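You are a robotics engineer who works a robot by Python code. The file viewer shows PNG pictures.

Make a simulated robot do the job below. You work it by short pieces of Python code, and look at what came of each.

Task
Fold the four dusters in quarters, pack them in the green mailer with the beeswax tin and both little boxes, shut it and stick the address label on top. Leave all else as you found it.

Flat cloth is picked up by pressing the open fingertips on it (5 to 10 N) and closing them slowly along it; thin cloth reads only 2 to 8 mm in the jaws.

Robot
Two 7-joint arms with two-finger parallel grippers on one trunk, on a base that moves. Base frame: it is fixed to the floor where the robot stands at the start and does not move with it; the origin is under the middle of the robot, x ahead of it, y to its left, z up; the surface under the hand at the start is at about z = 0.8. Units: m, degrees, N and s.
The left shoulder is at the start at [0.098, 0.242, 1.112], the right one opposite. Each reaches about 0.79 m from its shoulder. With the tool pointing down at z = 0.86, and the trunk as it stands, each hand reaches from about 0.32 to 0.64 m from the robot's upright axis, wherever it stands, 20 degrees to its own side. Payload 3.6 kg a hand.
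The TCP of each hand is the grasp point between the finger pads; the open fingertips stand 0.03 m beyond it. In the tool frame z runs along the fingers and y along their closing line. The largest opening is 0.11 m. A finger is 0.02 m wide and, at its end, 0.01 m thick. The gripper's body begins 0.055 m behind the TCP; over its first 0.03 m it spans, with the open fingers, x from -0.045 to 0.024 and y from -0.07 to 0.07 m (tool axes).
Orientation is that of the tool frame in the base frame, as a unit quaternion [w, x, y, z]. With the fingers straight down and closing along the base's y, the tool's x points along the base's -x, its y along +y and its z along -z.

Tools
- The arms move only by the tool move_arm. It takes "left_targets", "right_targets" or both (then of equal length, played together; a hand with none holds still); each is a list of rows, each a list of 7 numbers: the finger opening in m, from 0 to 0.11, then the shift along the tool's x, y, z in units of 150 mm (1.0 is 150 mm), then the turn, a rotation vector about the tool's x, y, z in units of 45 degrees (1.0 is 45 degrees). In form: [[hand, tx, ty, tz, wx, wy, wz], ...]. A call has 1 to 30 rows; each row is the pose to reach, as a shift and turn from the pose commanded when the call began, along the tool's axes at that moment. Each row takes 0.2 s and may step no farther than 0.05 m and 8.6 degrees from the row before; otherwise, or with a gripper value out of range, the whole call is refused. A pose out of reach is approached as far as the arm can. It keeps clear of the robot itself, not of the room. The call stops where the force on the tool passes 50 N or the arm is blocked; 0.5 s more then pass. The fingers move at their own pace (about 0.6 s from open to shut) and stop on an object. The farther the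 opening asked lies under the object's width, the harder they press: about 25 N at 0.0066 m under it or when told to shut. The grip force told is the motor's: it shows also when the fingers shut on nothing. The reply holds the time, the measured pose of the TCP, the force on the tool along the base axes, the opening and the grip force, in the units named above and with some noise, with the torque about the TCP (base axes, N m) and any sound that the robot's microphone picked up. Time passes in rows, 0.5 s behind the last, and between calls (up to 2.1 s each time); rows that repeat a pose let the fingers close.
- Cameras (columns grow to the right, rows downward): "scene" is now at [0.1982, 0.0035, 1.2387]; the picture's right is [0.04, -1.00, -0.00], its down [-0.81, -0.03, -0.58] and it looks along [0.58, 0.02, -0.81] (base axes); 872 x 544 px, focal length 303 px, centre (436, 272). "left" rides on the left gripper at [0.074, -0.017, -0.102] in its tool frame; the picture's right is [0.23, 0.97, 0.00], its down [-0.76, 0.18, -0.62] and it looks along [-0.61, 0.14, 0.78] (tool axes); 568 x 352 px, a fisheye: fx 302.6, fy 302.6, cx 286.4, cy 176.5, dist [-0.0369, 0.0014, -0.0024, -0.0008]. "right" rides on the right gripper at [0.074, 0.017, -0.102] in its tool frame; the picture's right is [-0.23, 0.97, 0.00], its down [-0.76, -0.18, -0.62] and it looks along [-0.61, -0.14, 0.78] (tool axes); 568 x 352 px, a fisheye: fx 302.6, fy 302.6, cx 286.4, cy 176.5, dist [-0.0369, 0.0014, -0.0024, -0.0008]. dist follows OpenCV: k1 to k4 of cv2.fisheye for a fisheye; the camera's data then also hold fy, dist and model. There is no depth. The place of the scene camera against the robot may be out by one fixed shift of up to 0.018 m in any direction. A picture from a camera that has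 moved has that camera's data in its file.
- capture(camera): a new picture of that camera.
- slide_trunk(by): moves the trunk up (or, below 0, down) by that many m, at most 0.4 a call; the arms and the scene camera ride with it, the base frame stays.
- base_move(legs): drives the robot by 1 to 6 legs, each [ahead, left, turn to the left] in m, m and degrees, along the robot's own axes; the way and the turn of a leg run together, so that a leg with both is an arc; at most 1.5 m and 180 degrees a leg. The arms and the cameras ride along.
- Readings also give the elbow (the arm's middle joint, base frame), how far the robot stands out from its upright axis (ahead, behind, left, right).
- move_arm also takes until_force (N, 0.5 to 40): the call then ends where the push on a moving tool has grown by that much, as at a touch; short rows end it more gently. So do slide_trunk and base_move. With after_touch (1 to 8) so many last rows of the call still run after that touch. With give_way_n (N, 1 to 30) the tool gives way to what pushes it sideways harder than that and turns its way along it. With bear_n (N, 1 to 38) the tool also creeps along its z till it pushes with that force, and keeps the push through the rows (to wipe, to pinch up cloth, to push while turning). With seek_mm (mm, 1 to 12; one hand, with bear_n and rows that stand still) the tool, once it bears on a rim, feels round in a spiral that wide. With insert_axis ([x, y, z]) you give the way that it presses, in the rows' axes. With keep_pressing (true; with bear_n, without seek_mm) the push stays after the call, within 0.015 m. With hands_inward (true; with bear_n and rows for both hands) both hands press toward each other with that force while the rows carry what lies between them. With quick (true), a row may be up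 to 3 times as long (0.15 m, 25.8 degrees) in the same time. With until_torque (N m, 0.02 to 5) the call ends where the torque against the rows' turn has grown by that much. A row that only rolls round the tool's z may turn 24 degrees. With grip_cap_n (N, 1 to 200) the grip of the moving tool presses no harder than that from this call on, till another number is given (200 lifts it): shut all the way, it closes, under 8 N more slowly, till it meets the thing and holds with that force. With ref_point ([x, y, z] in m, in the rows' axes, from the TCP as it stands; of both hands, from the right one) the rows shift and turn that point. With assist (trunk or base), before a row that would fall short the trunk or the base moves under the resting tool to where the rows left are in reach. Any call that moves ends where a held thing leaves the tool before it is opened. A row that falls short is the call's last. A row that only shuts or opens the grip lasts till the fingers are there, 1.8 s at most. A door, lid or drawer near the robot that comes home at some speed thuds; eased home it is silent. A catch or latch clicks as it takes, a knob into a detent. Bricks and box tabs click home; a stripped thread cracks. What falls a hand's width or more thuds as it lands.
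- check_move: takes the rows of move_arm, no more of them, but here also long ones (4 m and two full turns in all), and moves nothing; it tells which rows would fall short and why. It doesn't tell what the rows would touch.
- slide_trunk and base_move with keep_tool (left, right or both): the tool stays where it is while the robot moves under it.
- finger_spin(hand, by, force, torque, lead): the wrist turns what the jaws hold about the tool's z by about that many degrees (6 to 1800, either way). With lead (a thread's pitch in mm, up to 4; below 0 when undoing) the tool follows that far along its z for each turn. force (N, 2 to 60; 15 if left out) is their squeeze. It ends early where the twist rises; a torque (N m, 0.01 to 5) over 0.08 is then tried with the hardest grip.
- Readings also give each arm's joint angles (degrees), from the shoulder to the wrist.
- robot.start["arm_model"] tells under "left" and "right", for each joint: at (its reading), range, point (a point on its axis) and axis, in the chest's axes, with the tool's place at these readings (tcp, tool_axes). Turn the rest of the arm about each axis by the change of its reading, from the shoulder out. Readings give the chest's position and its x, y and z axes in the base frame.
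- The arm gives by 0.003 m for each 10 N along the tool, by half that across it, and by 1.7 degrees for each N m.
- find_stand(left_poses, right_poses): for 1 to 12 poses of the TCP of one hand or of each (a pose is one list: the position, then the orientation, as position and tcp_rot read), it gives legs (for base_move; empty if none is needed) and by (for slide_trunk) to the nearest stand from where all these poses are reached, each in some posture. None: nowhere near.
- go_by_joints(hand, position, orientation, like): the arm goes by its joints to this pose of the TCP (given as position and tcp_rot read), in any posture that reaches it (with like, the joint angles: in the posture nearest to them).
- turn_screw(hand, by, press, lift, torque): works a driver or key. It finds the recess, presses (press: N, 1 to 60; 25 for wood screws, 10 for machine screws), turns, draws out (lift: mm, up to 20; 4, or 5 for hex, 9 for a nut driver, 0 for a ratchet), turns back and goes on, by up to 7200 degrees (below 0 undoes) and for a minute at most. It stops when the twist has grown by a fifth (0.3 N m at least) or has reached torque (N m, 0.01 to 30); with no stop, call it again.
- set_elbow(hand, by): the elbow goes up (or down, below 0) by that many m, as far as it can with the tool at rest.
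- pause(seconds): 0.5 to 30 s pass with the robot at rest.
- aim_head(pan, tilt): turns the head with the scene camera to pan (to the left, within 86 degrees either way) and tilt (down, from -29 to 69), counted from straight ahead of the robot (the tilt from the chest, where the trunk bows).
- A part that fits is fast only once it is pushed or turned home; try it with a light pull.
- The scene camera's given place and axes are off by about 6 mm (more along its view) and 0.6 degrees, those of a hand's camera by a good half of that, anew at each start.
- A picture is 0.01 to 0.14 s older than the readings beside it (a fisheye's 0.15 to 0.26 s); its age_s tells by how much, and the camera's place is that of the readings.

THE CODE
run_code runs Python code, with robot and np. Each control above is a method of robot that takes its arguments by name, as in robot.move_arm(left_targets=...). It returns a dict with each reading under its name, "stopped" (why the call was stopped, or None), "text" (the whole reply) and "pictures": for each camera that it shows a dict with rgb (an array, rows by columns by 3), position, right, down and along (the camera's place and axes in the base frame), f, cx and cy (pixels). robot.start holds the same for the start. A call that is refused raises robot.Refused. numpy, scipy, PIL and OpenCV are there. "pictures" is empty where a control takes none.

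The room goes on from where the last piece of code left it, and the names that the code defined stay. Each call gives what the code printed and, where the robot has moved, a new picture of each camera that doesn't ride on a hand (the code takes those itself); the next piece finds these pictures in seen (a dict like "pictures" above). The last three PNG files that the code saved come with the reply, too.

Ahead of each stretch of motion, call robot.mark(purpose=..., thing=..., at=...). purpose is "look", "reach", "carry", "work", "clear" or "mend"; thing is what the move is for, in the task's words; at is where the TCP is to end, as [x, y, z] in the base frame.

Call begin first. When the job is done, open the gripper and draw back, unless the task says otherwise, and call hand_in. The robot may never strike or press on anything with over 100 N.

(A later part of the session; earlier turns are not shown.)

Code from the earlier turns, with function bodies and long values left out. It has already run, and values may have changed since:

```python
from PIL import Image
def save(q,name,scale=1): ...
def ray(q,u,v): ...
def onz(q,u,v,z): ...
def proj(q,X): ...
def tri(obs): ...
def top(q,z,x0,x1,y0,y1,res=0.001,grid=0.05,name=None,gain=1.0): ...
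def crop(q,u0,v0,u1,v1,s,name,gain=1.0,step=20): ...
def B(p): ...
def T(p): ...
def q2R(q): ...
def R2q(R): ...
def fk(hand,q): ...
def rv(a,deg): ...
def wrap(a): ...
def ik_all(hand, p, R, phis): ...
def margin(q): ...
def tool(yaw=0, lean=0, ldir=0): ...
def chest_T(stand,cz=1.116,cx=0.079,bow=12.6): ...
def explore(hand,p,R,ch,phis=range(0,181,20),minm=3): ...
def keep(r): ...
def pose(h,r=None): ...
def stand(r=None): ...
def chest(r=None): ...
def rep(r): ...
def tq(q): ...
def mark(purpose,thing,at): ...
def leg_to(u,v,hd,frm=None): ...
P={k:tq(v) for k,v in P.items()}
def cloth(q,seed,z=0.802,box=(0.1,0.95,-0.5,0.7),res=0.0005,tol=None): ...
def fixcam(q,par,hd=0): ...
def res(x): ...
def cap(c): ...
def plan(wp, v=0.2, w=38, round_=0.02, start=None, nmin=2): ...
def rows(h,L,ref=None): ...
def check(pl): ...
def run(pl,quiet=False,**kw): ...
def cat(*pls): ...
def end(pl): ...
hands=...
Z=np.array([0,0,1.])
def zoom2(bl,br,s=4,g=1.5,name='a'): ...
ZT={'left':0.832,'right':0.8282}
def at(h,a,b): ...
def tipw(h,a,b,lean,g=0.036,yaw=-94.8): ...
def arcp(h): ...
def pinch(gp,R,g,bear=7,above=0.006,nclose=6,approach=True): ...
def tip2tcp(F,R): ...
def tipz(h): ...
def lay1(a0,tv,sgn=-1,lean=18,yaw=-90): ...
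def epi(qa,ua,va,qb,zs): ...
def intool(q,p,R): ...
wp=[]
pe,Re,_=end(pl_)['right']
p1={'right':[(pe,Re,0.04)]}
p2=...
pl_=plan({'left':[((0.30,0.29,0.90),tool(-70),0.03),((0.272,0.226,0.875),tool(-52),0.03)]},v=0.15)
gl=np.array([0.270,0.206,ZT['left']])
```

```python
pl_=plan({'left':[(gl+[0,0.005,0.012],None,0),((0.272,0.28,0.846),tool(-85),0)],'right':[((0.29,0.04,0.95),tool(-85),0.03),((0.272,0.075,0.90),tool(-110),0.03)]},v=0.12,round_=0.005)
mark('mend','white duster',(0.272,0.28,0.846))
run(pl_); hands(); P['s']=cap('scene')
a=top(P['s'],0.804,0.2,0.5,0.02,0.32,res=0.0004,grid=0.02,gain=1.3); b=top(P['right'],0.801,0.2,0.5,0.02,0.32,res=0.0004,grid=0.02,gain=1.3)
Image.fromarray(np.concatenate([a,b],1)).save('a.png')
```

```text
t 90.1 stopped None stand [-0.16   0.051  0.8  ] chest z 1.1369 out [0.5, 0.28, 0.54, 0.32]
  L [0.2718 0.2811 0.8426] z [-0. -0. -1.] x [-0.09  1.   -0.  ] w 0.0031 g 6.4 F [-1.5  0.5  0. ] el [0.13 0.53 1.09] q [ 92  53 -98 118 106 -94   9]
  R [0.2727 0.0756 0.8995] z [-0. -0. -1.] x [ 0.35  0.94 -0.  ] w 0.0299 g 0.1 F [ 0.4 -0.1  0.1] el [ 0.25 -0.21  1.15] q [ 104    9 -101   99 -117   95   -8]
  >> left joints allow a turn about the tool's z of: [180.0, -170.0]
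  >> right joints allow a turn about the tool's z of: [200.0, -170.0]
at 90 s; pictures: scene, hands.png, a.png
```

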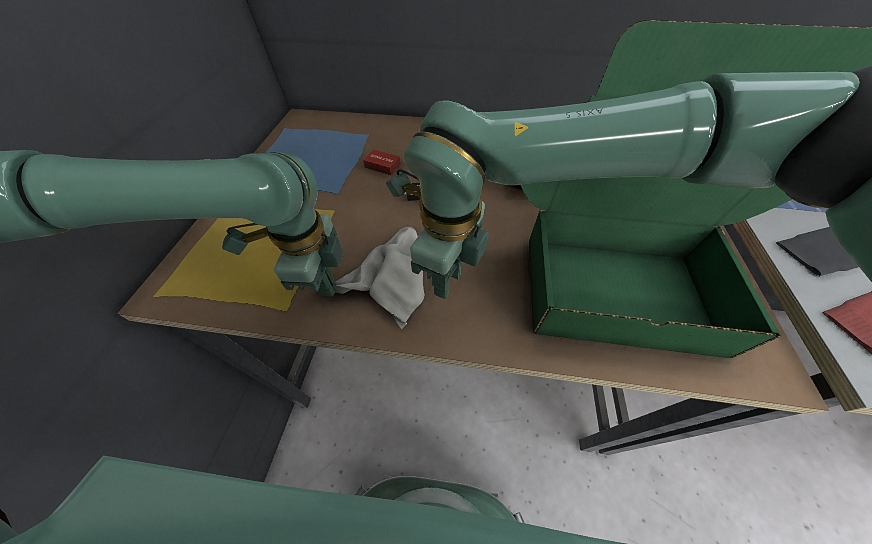

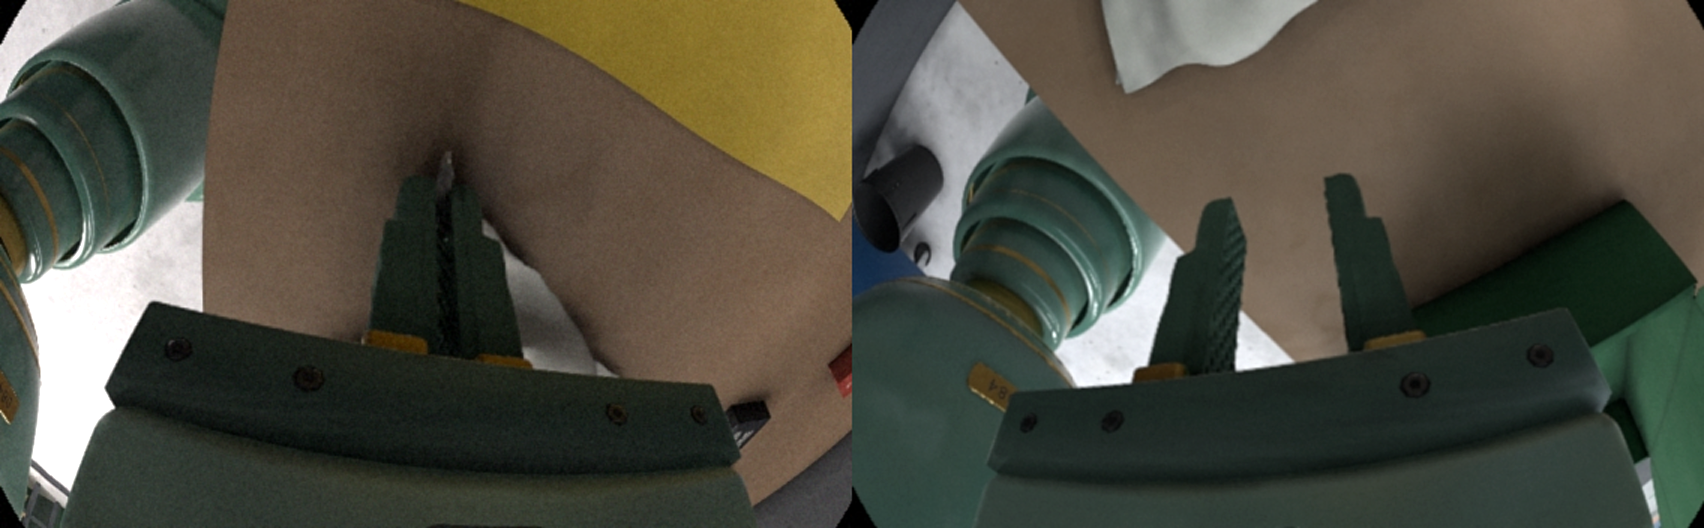

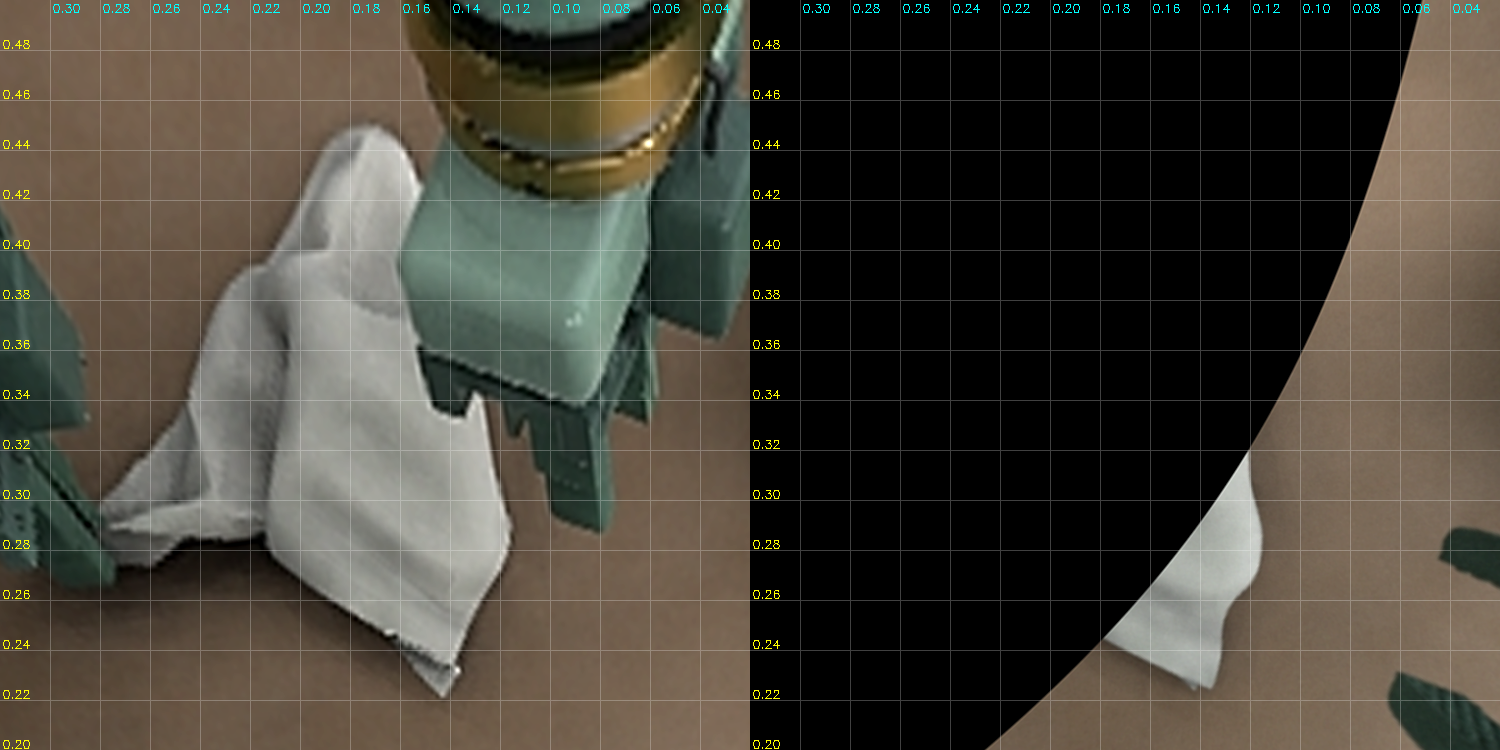

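```python
Rq=tool(-112,20,68)
ct=np.array([0.248,0.145,tipz('right')]); gr=ct+Rq[:,0]*0.01-Rq[:,2]*0.03; print(gr,Rq[:,0])
mark('mend','white duster',gr)
run(plan({'right':[(gr-Rq[:,2]*0.035,Rq,0.03),(gr-Rq[:,2]*0.006,Rq,0.03)]},v=0.12,round_=0.008),quiet=True)
r=pinch({'right':gr},Rq,0.03,nclose=5,approach=False)
hands()
```

```text
[0.2477 0.1442 0.8298] [0.352  0.8713 0.342 ]
t 99.2 stopped None stand [-0.16   0.051  0.8  ] chest z 1.1369 out [0.49, 0.28, 0.54, 0.31]
  L [0.2714 0.2809 0.843 ] z [-0. -0. -1.] x [-0.09  1.   -0.  ] w 0.0031 g 6.8 F [-1.5  0.6  0. ] el [0.13 0.53 1.09] q [ 92  53 -98 118 106 -94   9]
  R [0.2474 0.1452 0.8306] z [ 0.13  0.32 -0.94] x [0.35 0.87 0.34] w 0.006 g 3.6 F [-0.4 -0.9  6.4] el [ 0.24 -0.2   1.06] q [  89    8 -101  104 -137   76   13]
  >> right joints allow a turn about the tool's z of: [180.0, -230.0]
at 99 s; pictures: scene, hands.png
```

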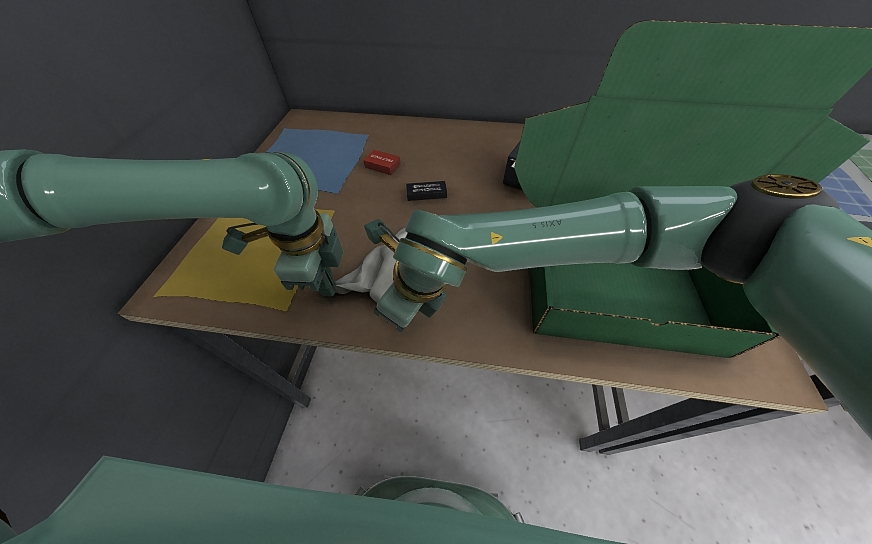

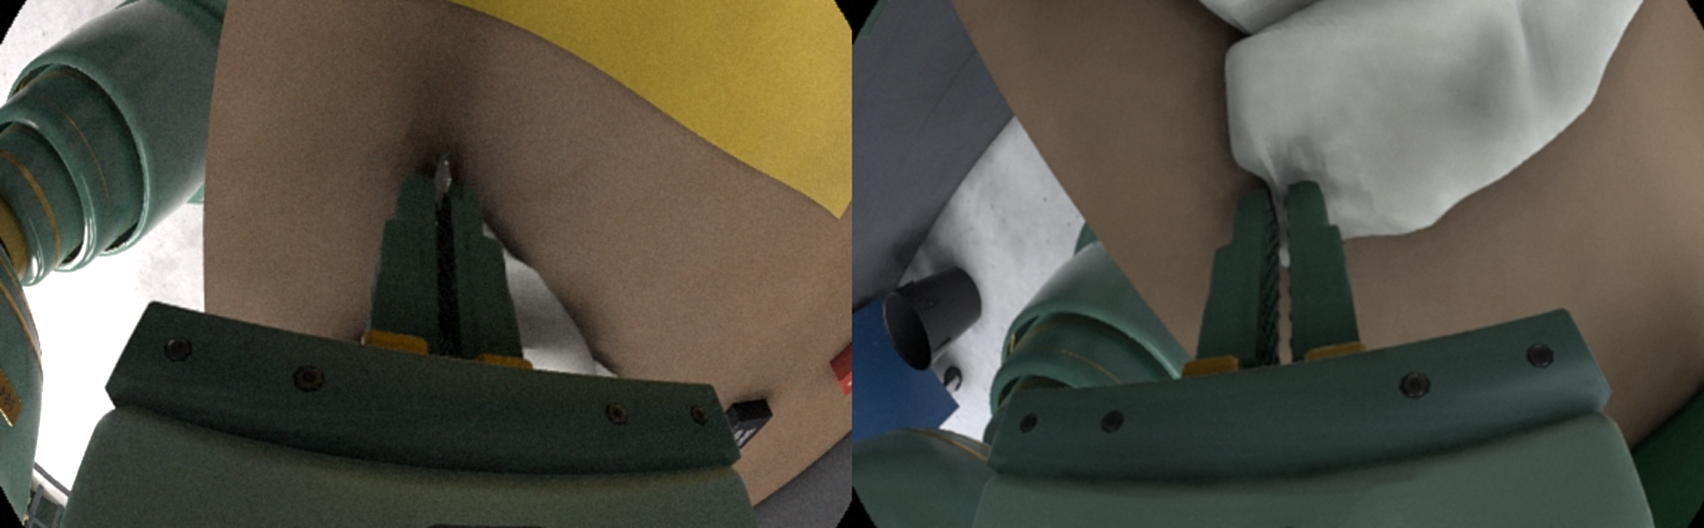

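```python
pl,Rl=pose('left'); pr,Rr=pose('right')
pl_=plan({'left':[(pl+[0,0,0.015],None,0),((0.275,0.272,0.92),tool(-90),0),((0.275,0.268,1.085),tool(-90),0)],
          'right':[(pr+[0,-0.005,0.02],None,0),((0.272,0.085,0.917),tool(-98,8,68),0),((0.275,0.066,1.081),tool(-90),0)]},v=0.12,round_=0.012)
if check(pl_):
    mark('mend','white duster',(0.275,0.167,1.083))
    run(pl_); hands(); P['s']=cap('scene')
    crop(P['s'],280,150,540,350,4,'b',1.4,step=20)
```

```text
check: 13 rows every row is in reach
t 102.3 stopped None stand [-0.16   0.051  0.8  ] chest z 1.1367 out [0.49, 0.28, 0.52, 0.33]
  L [0.275  0.2675 1.0856] z [-0. -0. -1.] x [ 0.  1. -0.] w 0.0031 g 6.5 F [-1.7 -3.6 -0.5] el [0.13 0.51 1.23] q [ 127   49  -94  114  153 -120   15]
  R [0.2753 0.0661 1.0792] z [-0.    0.01 -1.  ] x [-0.    1.    0.01] w 0.0039 g 25.2 F [0.7 4.6 0. ] el [ 0.22 -0.22  1.26] q [ 126   11  -94   95 -100  108  -40]
  >> left joints allow a turn about the tool's z of: [210.0, -190.0]
  >> right joints allow a turn about the tool's z of: [240.0, -130.0]
at 103 s; pictures: scene, hands.png, b.png
```

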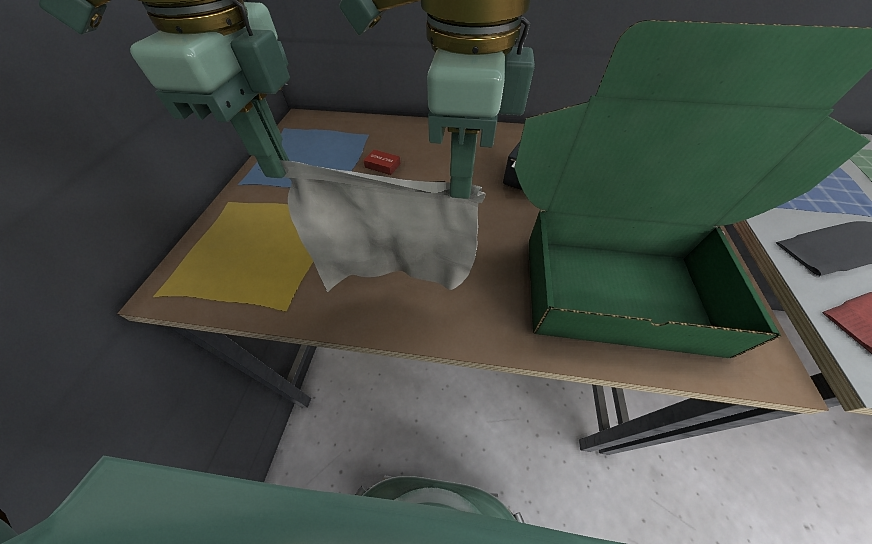

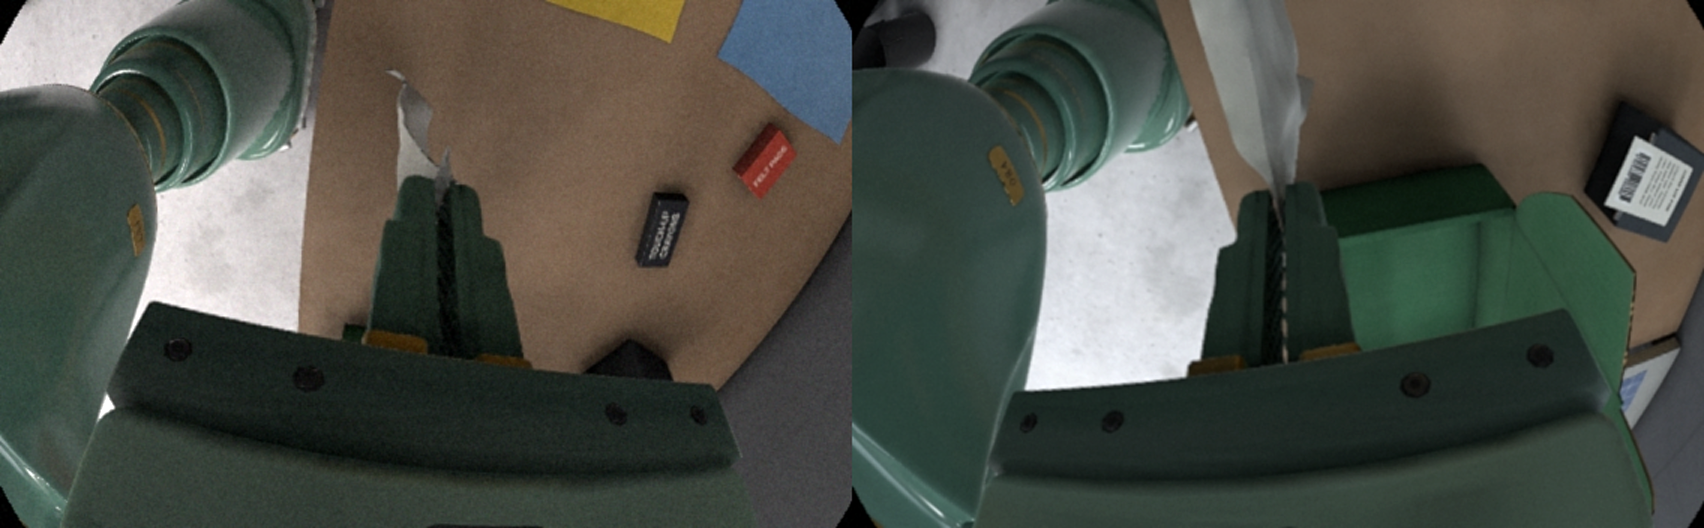

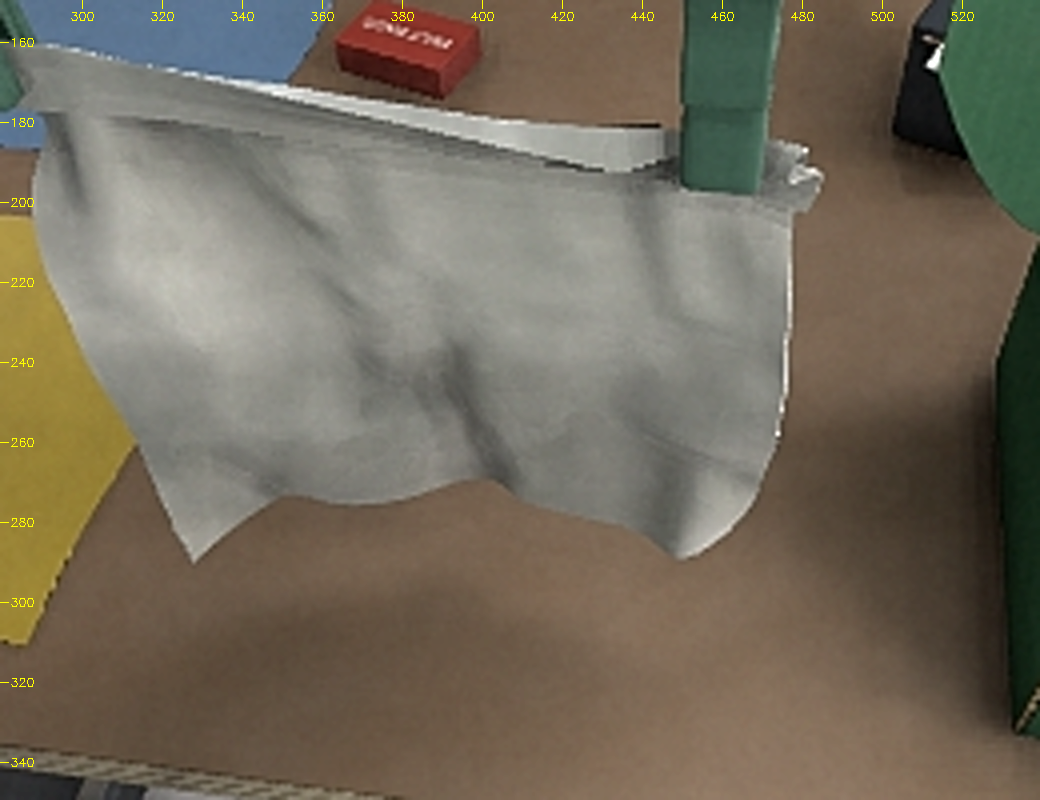

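```python
print('bottom left',tri([(P['s'],328,290),(P['left'],388/1.5,70/1.5)]))
for z in (0.83,0.85,0.87,0.89): print(z,'Rcorner',onz(P['right'],(1312-852)/1.5,78/1.5,z),proj(P['s'],onz(P['right'],(1312-852)/1.5,78/1.5,z)).round(),'scene',onz(P['s'],450,289,z),onz(P['s'],398,269,z))
zoom2((220,20,340,160),(200,0,320,140),6,1.5,'a')
```

```text
bottom left (array([0.2435, 0.2575, 0.8623]), [0.0004, 0.0004])
0.83 Rcorner [0.2949 0.0504 0.83  ] [463. 289.] scene [0.2912 0.0713 0.83  ] [0.3205 0.1664 0.83  ]
0.85 Rcorner [0.2948 0.0557 0.85  ] [460. 282.] scene [0.2784 0.0706 0.85  ] [0.3064 0.1612 0.85  ]
0.87 Rcorner [0.2947 0.061  0.87  ] [458. 274.] scene [0.2656 0.0698 0.87  ] [0.2922 0.156  0.87  ]
0.89 Rcorner [0.2946 0.0664 0.89  ] [455. 266.] scene [0.2529 0.0691 0.89  ] [0.2781 0.1509 0.89  ]
at 103 s; pictures: a.png
```

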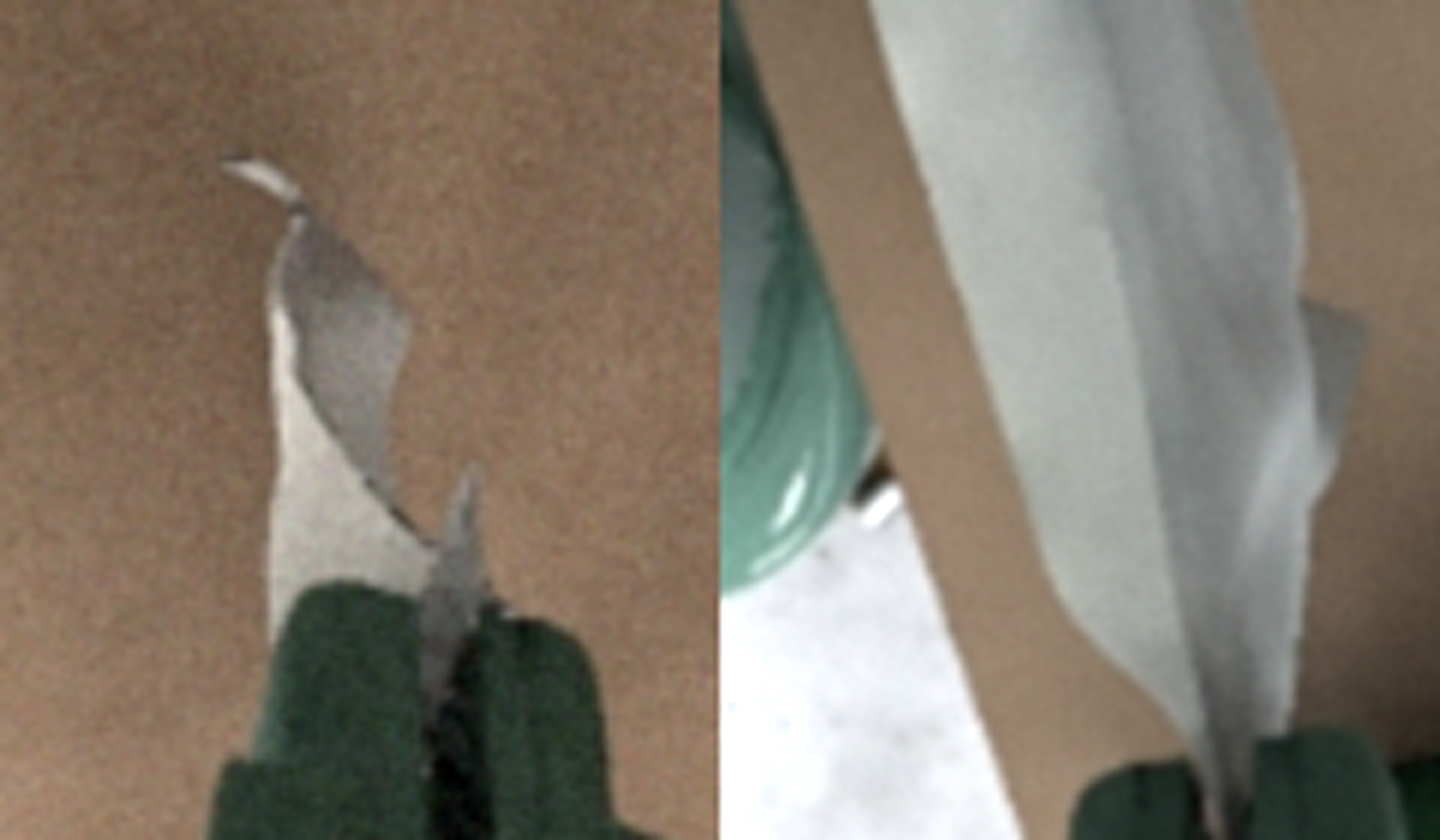

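```python
tv={'left':0.262,'right':0.066}
prof=[(0.40,0.245,6),(0.47,0.225,12),(0.44,0.197,12),(0.39,0.165,10),(0.325,0.108,8),(0.272,0.05,6),(0.245,0.008,5)]
wp={h:[(tip2tcp((a,tv[h],tipz(h)+b),tool(-90,l,0)),tool(-90,l,0),0) for a,b,l in prof] for h in tv}
pl_=plan(wp,v=0.12,round_=0.01)
if check(pl_):
    mark('mend','white duster',(0.245,0.164,0.84))
    run(pl_); hands(); P['s']=cap('scene')
```

```text
check: 23 rows every row is in reach
t 110.4 stopped None stand [-0.16   0.051  0.8  ] chest z 1.1374 out [0.47, 0.28, 0.54, 0.33]
  L [0.2423 0.2632 0.8391] z [ 0.09  0.   -1.  ] x [-0.  1.  0.] w 0.0031 g 6.5 F [-1.4 -1.   0.1] el [0.13 0.53 1.08] q [ 88  53 -97 128  96 -96  15]
  R [0.2435 0.064  0.8349] z [ 0.09 -0.   -1.  ] x [-0.  1. -0.] w 0.0036 g 25.0 F [0.4 1.9 1.3] el [ 0.25 -0.21  1.12] q [ 101    9 -110  108 -127   86  -13]
  >> left joints allow a turn about the tool's z of: [190.0, -150.0]
  >> right joints allow a turn about the tool's z of: [210.0, -170.0]
at 110 s; pictures: scene, hands.png
```

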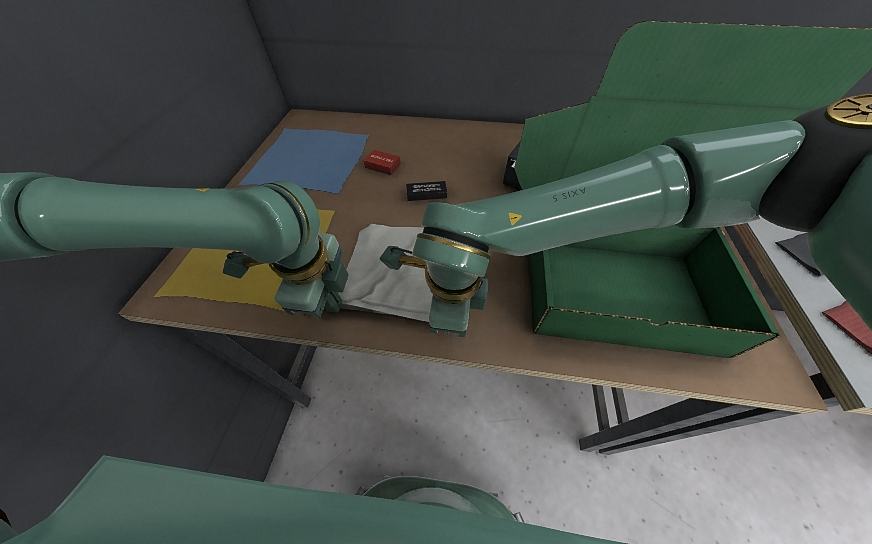

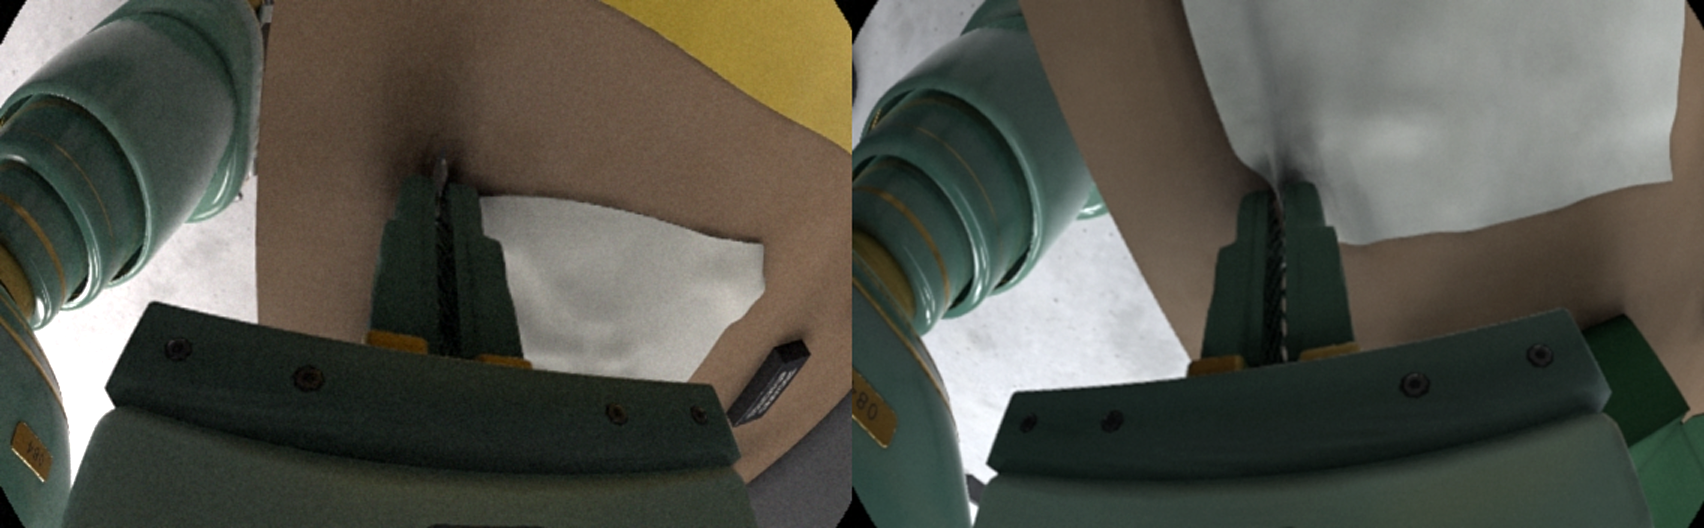

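```python
cur={h:pose(h) for h in tv}
p1={h:[(cur[h][0],cur[h][1],0.04)] for h in tv}
hv={'left':(0.325,0.238,0.885),'right':(0.325,0.06,0.881)}
p2=plan({h:[(cur[h][0]+Z*0.035,None,0.04),(hv[h],tool(-90),0.04)] for h in tv},v=0.12,round_=0.008)
mark('reach','white duster',(0.325,0.15,0.883))
run(cat(p1,p2)); hands(); P['s']=cap('scene')
def tops(x0=0.17,x1=0.49,res=0.0004,name='a',yl=(0.13,0.33),yr=(-0.02,0.18)):
    a=top(P['left'],0.803,x0,x1,*yl,res=res,grid=0.02,gain=1.4); b=top(P['right'],0.80,x0,x1,*yr,res=res,grid=0.02,gain=1.3); c=top(P['s'],0.802,x0,x1,-0.02,0.32,res=res,grid=0.02,gain=1.3)
    Image.fromarray(np.concatenate([a,b,c],1)).save(name+'.png')
tops()
```

```text
t 112.8 stopped None stand [-0.16   0.051  0.8  ] chest z 1.1374 out [0.54, 0.28, 0.5, 0.33]
  L [0.3258 0.238  0.8844] z [-0. -0. -1.] x [-0.  1. -0.] w 0.0403 g 0.0 F [-1.6  0.9  0.2] el [0.17 0.48 1.11] q [  96   42  -94  106  115 -101    6]
  R [0.3246 0.0603 0.8798] z [ 0. -0. -1.] x [-0.  1. -0.] w 0.0398 g 0.1 F [0.  0.  0.2] el [ 0.25 -0.21  1.15] q [ 105    9 -106   89 -112   89  -36]
  >> left joints allow a turn about the tool's z of: [200.0, -190.0]
  >> right joints allow a turn about the tool's z of: [230.0, -130.0]
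at 113 s; pictures: scene, hands.png, a.png
```

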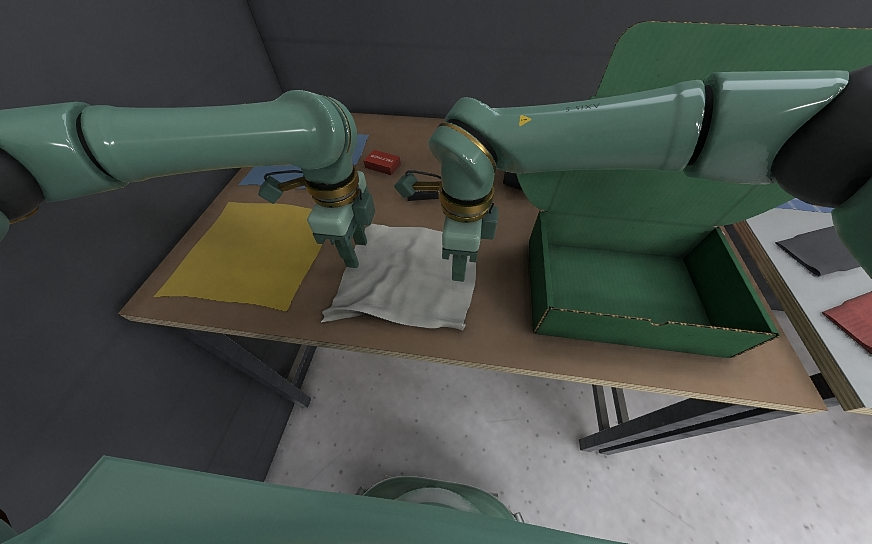

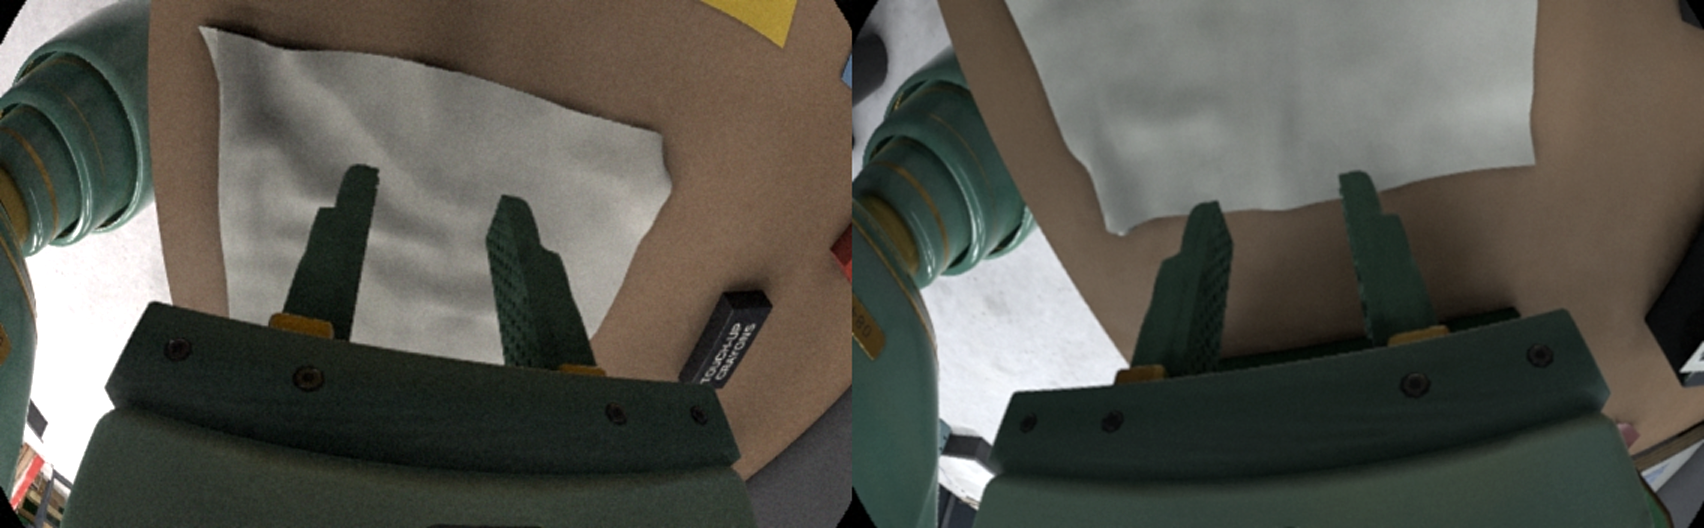

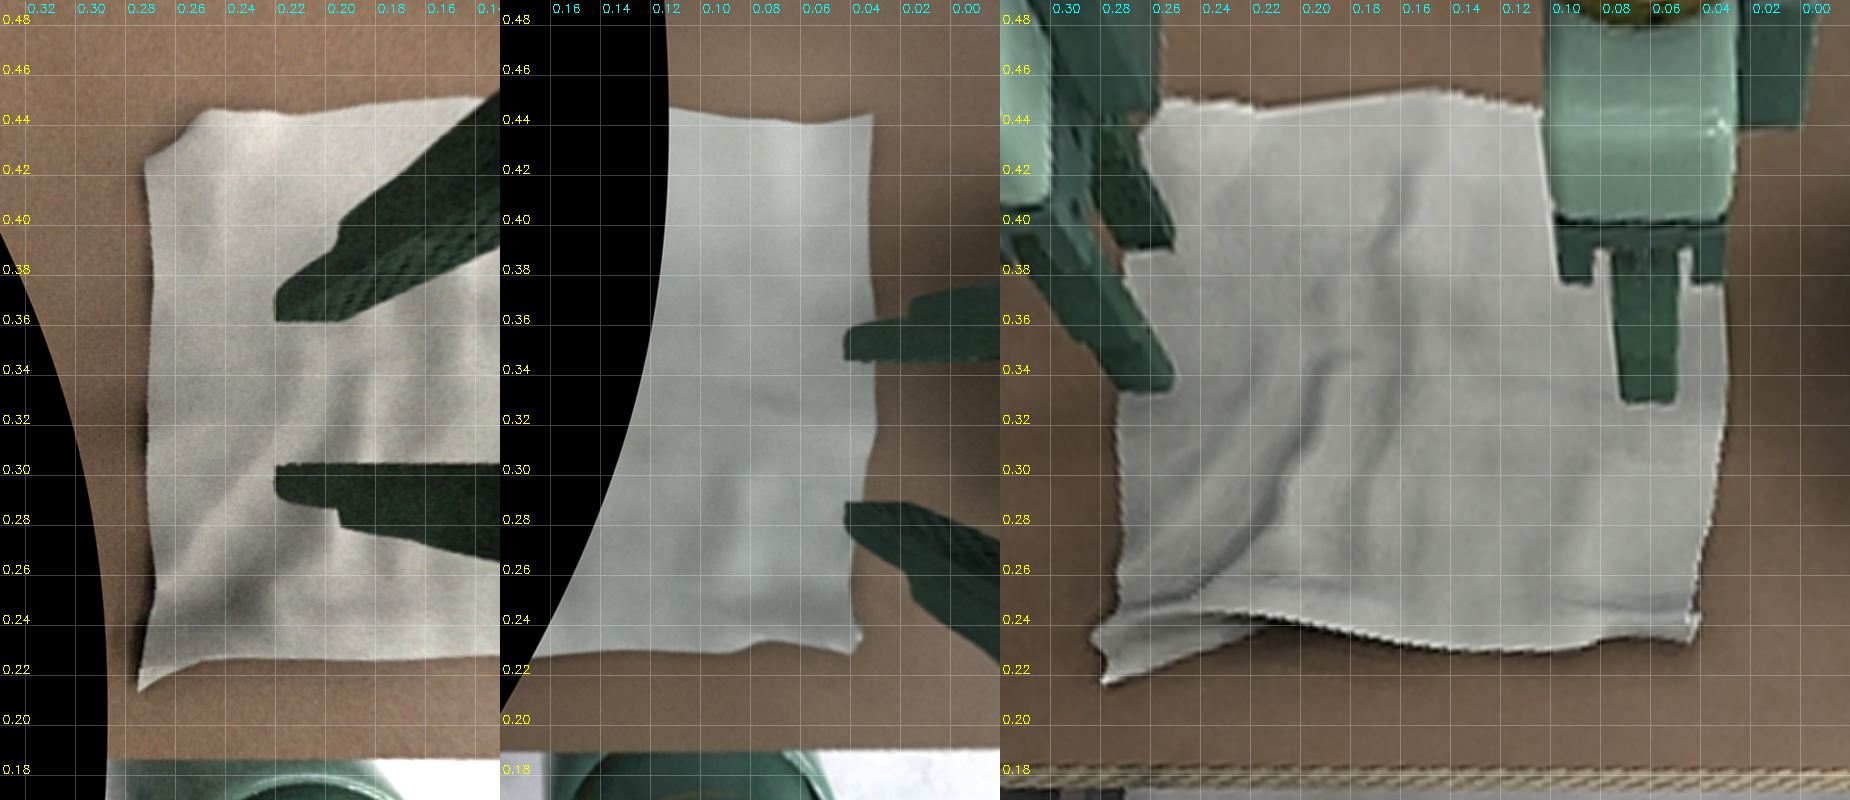

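```python
def fold1_plan(gp,tv,a0=0.45,lean=38,start=None,Lh=0.112):
    wp={}
    for h in gp:
        wp[h]=[(gp[h]+[0.005,0,0.05],None,0)]
        for a,b,l in [(0.05,Lh+0.02,8),(-0.005,Lh+0.028,16),(0.018,Lh+0.007,18),(0.05,Lh-0.012,22),(0.087,0.066,28),(0.113,0.032,34),(0.128,0.011,lean)]:
            R=tool(-90,l,0); wp[h].append((tip2tcp((a0-a,tv[h],tipz(h)+b),R),R,0))
    return plan(wp,v=0.14,round_=0.008,start=start)
gp={'left':np.array([0.329,0.243,ZT['left']]),'right':np.array([0.329,0.060,ZT['right']])}
tv={'left':0.245,'right':0.062}
pl_=fold1_plan(gp,tv,start={h:(gp[h],tool(-90),0) for h in gp})
check(pl_)
for h in gp:
    p,R,_=end(pl_)[h]; print(h,p); explore(h,p,R,chest(),range(80,141,20))
```

```text
check: 16 rows every row is in reach
left [0.3035 0.245  0.8366]
    80 [ 62  51 -79 131  52 -99  20] m 13 elbow [0.1  0.52 1.  ]
    100 [  90   49 -110  131   51  -89   33] m 13 elbow [0.14 0.52 1.08]
    120 [ 111   40 -135  131   48  -79   47] m 12 elbow [0.18 0.48 1.15]
right [0.3035 0.062  0.8328]
    80 [  73   13  -92  111   64 -120 -133] m 32 elbow [ 0.21 -0.23  0.99]
    100 [  89   10 -107  111   69 -108 -125] m 32 elbow [ 0.24 -0.21  1.06]
    120 [ 103    4 -121  111   72  -93 -118] m 25 elbow [ 0.25 -0.18  1.13]
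    140 [ 116   -6 -133  111 -151   78   24] m 12 elbow [ 0.24 -0.13  1.19]
    140 [ 116   -6 -133  111   72  -78 -112] m 13 elbow [ 0.24 -0.13  1.19]
at 113 s; pictures: scene
```

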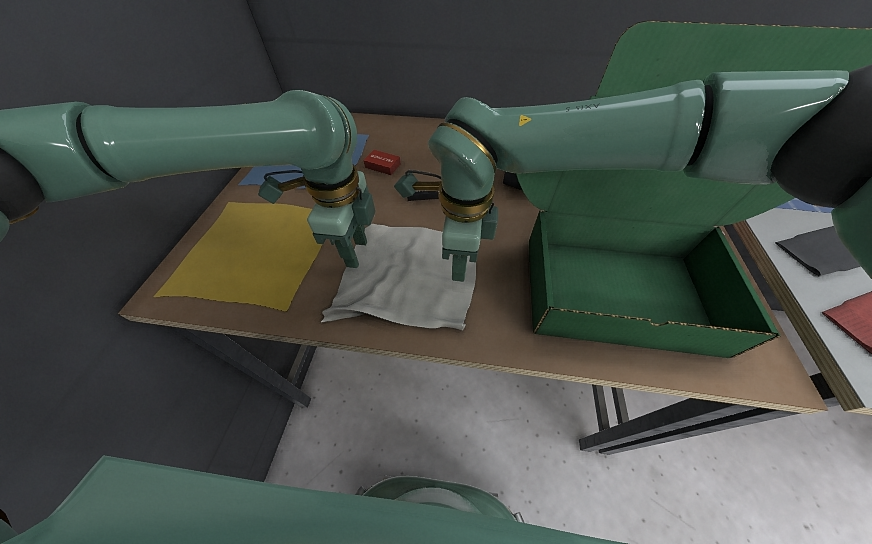

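```python
def release(e,g=0.022,back=0.035,up=0.02):
    out={}
    for h,(p,R,_) in e.items():
        y=R[:,1]*np.sign(R[2,1]); p1=p+y*g/2
        out[h]=[(p+y*g/4,R,g),(p1-R[:,2]*0.004,R,g),(p1-R[:,2]*back*0.5,R,g),(p1-R[:,2]*back+Z*up,R,g)]
    return out
mark('work','white duster',(0.329,0.15,0.83))
r=pinch(gp,tool(-90),0.04)
if min(r['left_width'],r['right_width'])>0.0012:
    pl_=fold1_plan(gp,tv); rl=release(end(pl_))
    mark('work','white duster',(0.30,0.155,0.835))
    run(cat(pl_,rl))
    p2=plan({'left':[((0.32,0.29,0.92),tool(-90,15,0),0.11),((0.37,0.35,0.90),tool(-90),0.11)],
             'right':[((0.31,0.09,0.93),tool(-65,15,0),0.065),((0.365,0.153,0.90),tool(0),0.065)]},v=0.18,round_=0.02)
    mark('reach','white duster',(0.365,0.153,0.90))
    run(p2)
hands(); P['s']=cap('scene')
def top2(x0=0.24,x1=0.48,y0=0.0,y1=0.32,h='right'):
    a=top(P['s'],0.803,x0,x1,y0,y1,res=0.0004,grid=0.02,gain=1.3); b=top(P[h],0.802,x0,x1,y0,y1,res=0.0004,grid=0.02,gain=1.3)
    Image.fromarray(np.concatenate([a,b],1)).save('a.png')
top2()
```

```text
t 121.7 stopped None stand [-0.16   0.051  0.8  ] chest z 1.1377 out [0.55, 0.28, 0.49, 0.32]
  L [0.3295 0.2425 0.8318] z [ 0.    0.01 -1.  ] x [-0.    1.    0.01] w 0.0065 g 20.1 F [-1.3  1.4  7.1] el [0.17 0.48 1.08] q [ 89  41 -94 103 107 -97   2]
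  R [0.329  0.0603 0.8286] z [-0.    0.01 -1.  ] x [-0.    1.    0.01] w 0.0068 g 3.7 F [1.  0.9 7.2] el [ 0.25 -0.2   1.11] q [  99    8 -109   85 -115   84  -36]
  >> left joints allow a turn about the tool's z of: [180.0, -190.0]
  >> right joints allow a turn about the tool's z of: [230.0, -140.0]
t 126.3 stopped None stand [-0.16   0.051  0.8  ] chest z 1.1376 out [0.49, 0.28, 0.54, 0.31]
  L [0.2901 0.2465 0.8881] z [ 0.61 -0.   -0.79] x [-0.  1. -0.] w 0.0216 g 0.2 F [-2.1  0.1 -0.6] el [0.12 0.53 1.07] q [  84   54  -94  138   63 -101   30]
  R [0.2913 0.0615 0.8834] z [ 0.61 -0.   -0.79] x [ 0.  1. -0.] w 0.0224 g 0.0 F [ 0.5 -0.1  0. ] el [ 0.24 -0.18  1.18] q [ 112    3 -119  117 -156   94    7]
  >> left joints allow a turn about the tool's z of: [220.0, -150.0]
  >> right joints allow a turn about the tool's z of: [170.0, -220.0]
t 129.9 stopped None stand [-0.16   0.051  0.8  ] chest z 1.1377 out [0.6, 0.28, 0.54, 0.31]
  L [0.3708 0.3496 0.8999] z [-0. -0. -1.] x [ 0.01  1.   -0.  ] w 0.11 g 0.0 F [-1.5  0.4  0. ] el [0.14 0.52 1.11] q [  95   52  -89   95  119 -105  -15]
  R [0.3645 0.1542 0.9006] z [-0.   -0.01 -1.  ] x [-1. -0.  0.] w 0.065 g 0.0 F [-0.1 -0.5  0.2] el [ 0.23 -0.09  1.16] q [ 109  -13 -113   58  -96   88 -139]
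  >> left joints allow a turn about the tool's z of: [180.0, -210.0]
  >> right joints allow a turn about the tool's z of: [310.0, -30.0]
at 130 s; pictures: scene, hands.png, a.png
```

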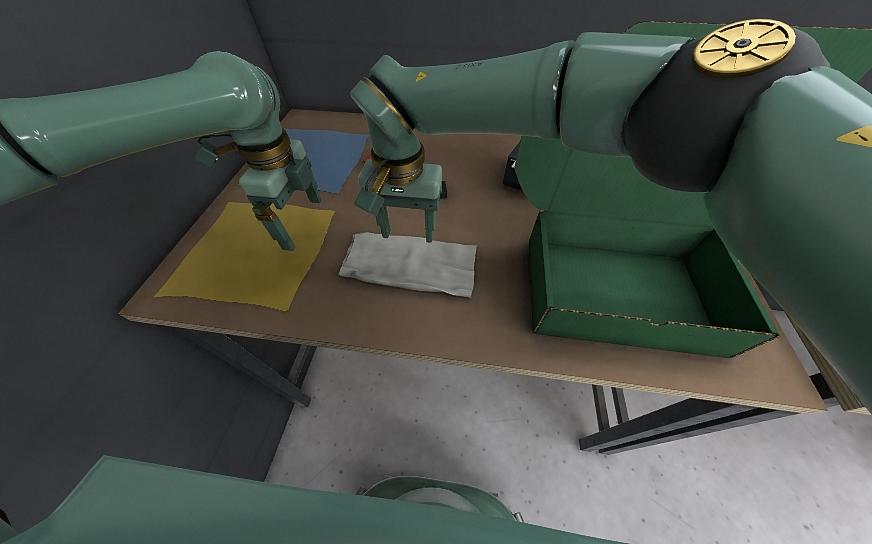

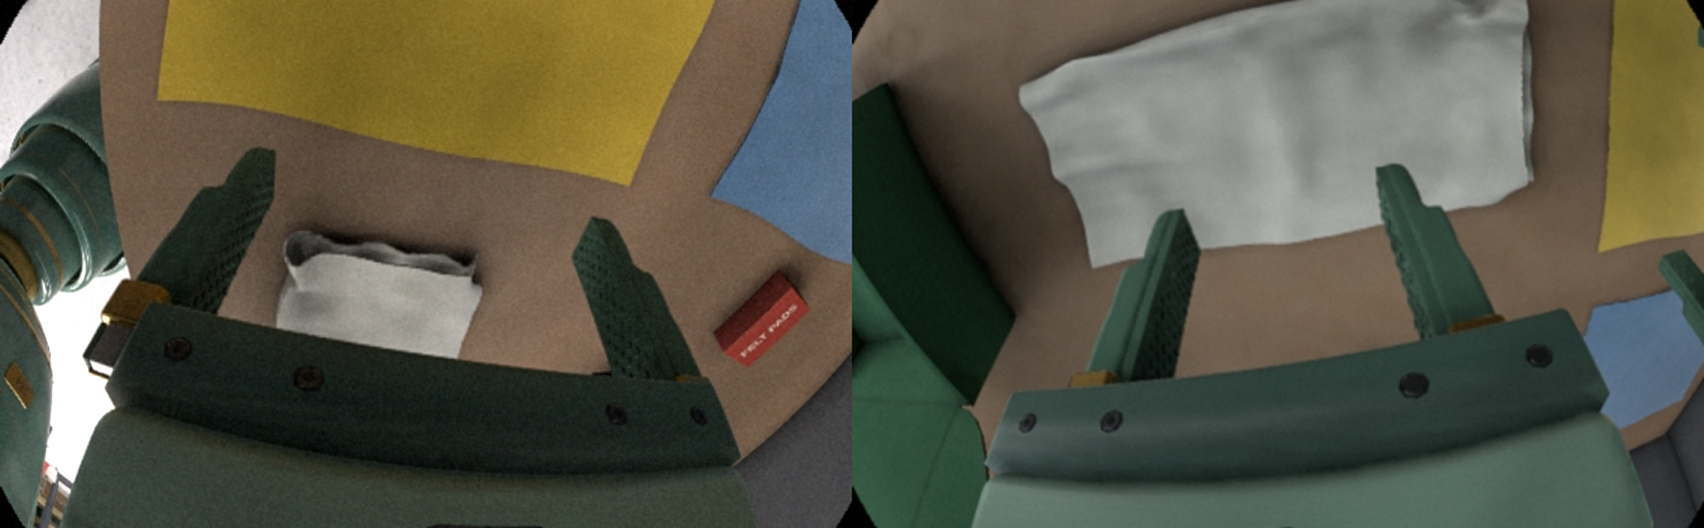

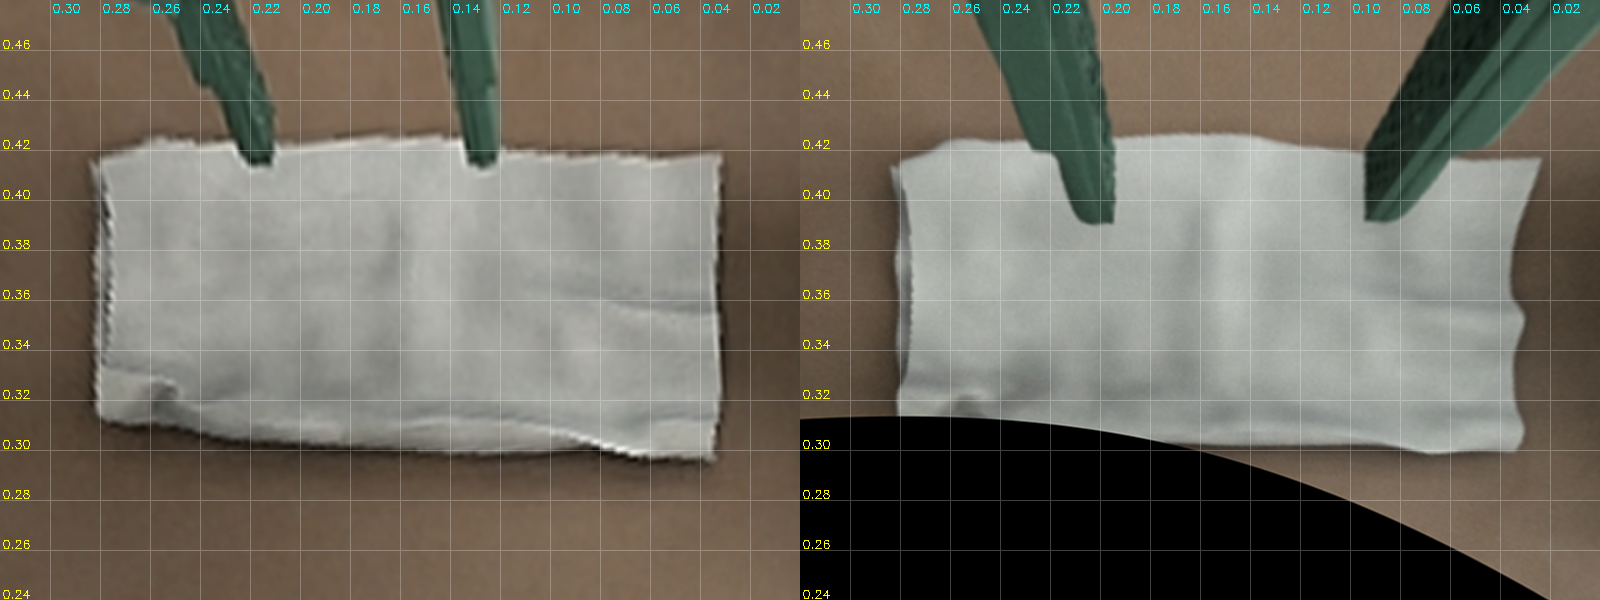

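```python
g2=np.array([0.361,0.157,ZT['right']+0.002])
mark('work','white duster',g2)
r=pinch({'right':g2},tool(0),0.065,above=0.007,nclose=12,bear=8)
r=run(plan({'right':[(g2+Z*0.035,tool(0),0)]},v=0.06))
hands(); P['s']=cap('scene')
crop(P['s'],320,200,500,320,7,'b',1.4,step=20)
```

```text
t 136.8 stopped None stand [-0.16   0.051  0.8  ] chest z 1.138 out [0.6, 0.28, 0.54, 0.31]
  L [0.3705 0.3498 0.9003] z [-0.  0. -1.] x [0.01 1.   0.  ] w 0.11 g 0.0 F [-1.6  0.8 -0.2] el [0.14 0.52 1.11] q [  95   51  -89   95  119 -105  -15]
  R [0.3612 0.1574 0.8297] z [ 0.01  0.   -1.  ] x [-1.   -0.   -0.01] w 0.0091 g 24.4 F [0.8 0.9 8.8] el [ 0.23 -0.08  1.12] q [ 100  -15 -116   54  -99   81 -136]
  >> right joints allow a turn about the tool's z of: [310.0, -30.0]
t 138.3 stopped None stand [-0.16   0.051  0.8  ] chest z 1.1379 out [0.6, 0.28, 0.54, 0.31]
  L [0.3709 0.3499 0.9   ] z [-0.  0. -1.] x [0.01 1.   0.  ] w 0.11 g 0.1 F [-1.5  0.9  0. ] el [0.14 0.52 1.11] q [  95   52  -89   95  119 -105  -15]
  R [0.361  0.157  0.8622] z [-0.01 -0.   -1.  ] x [-1.    0.    0.01] w 0.0091 g 23.8 F [-0.1 -0.6 -0.1] el [ 0.23 -0.09  1.14] q [ 104  -14 -114   56  -97   84 -137]
  >> right joints allow a turn about the tool's z of: [310.0, -30.0]
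at 138 s; pictures: scene, hands.png, b.png
```

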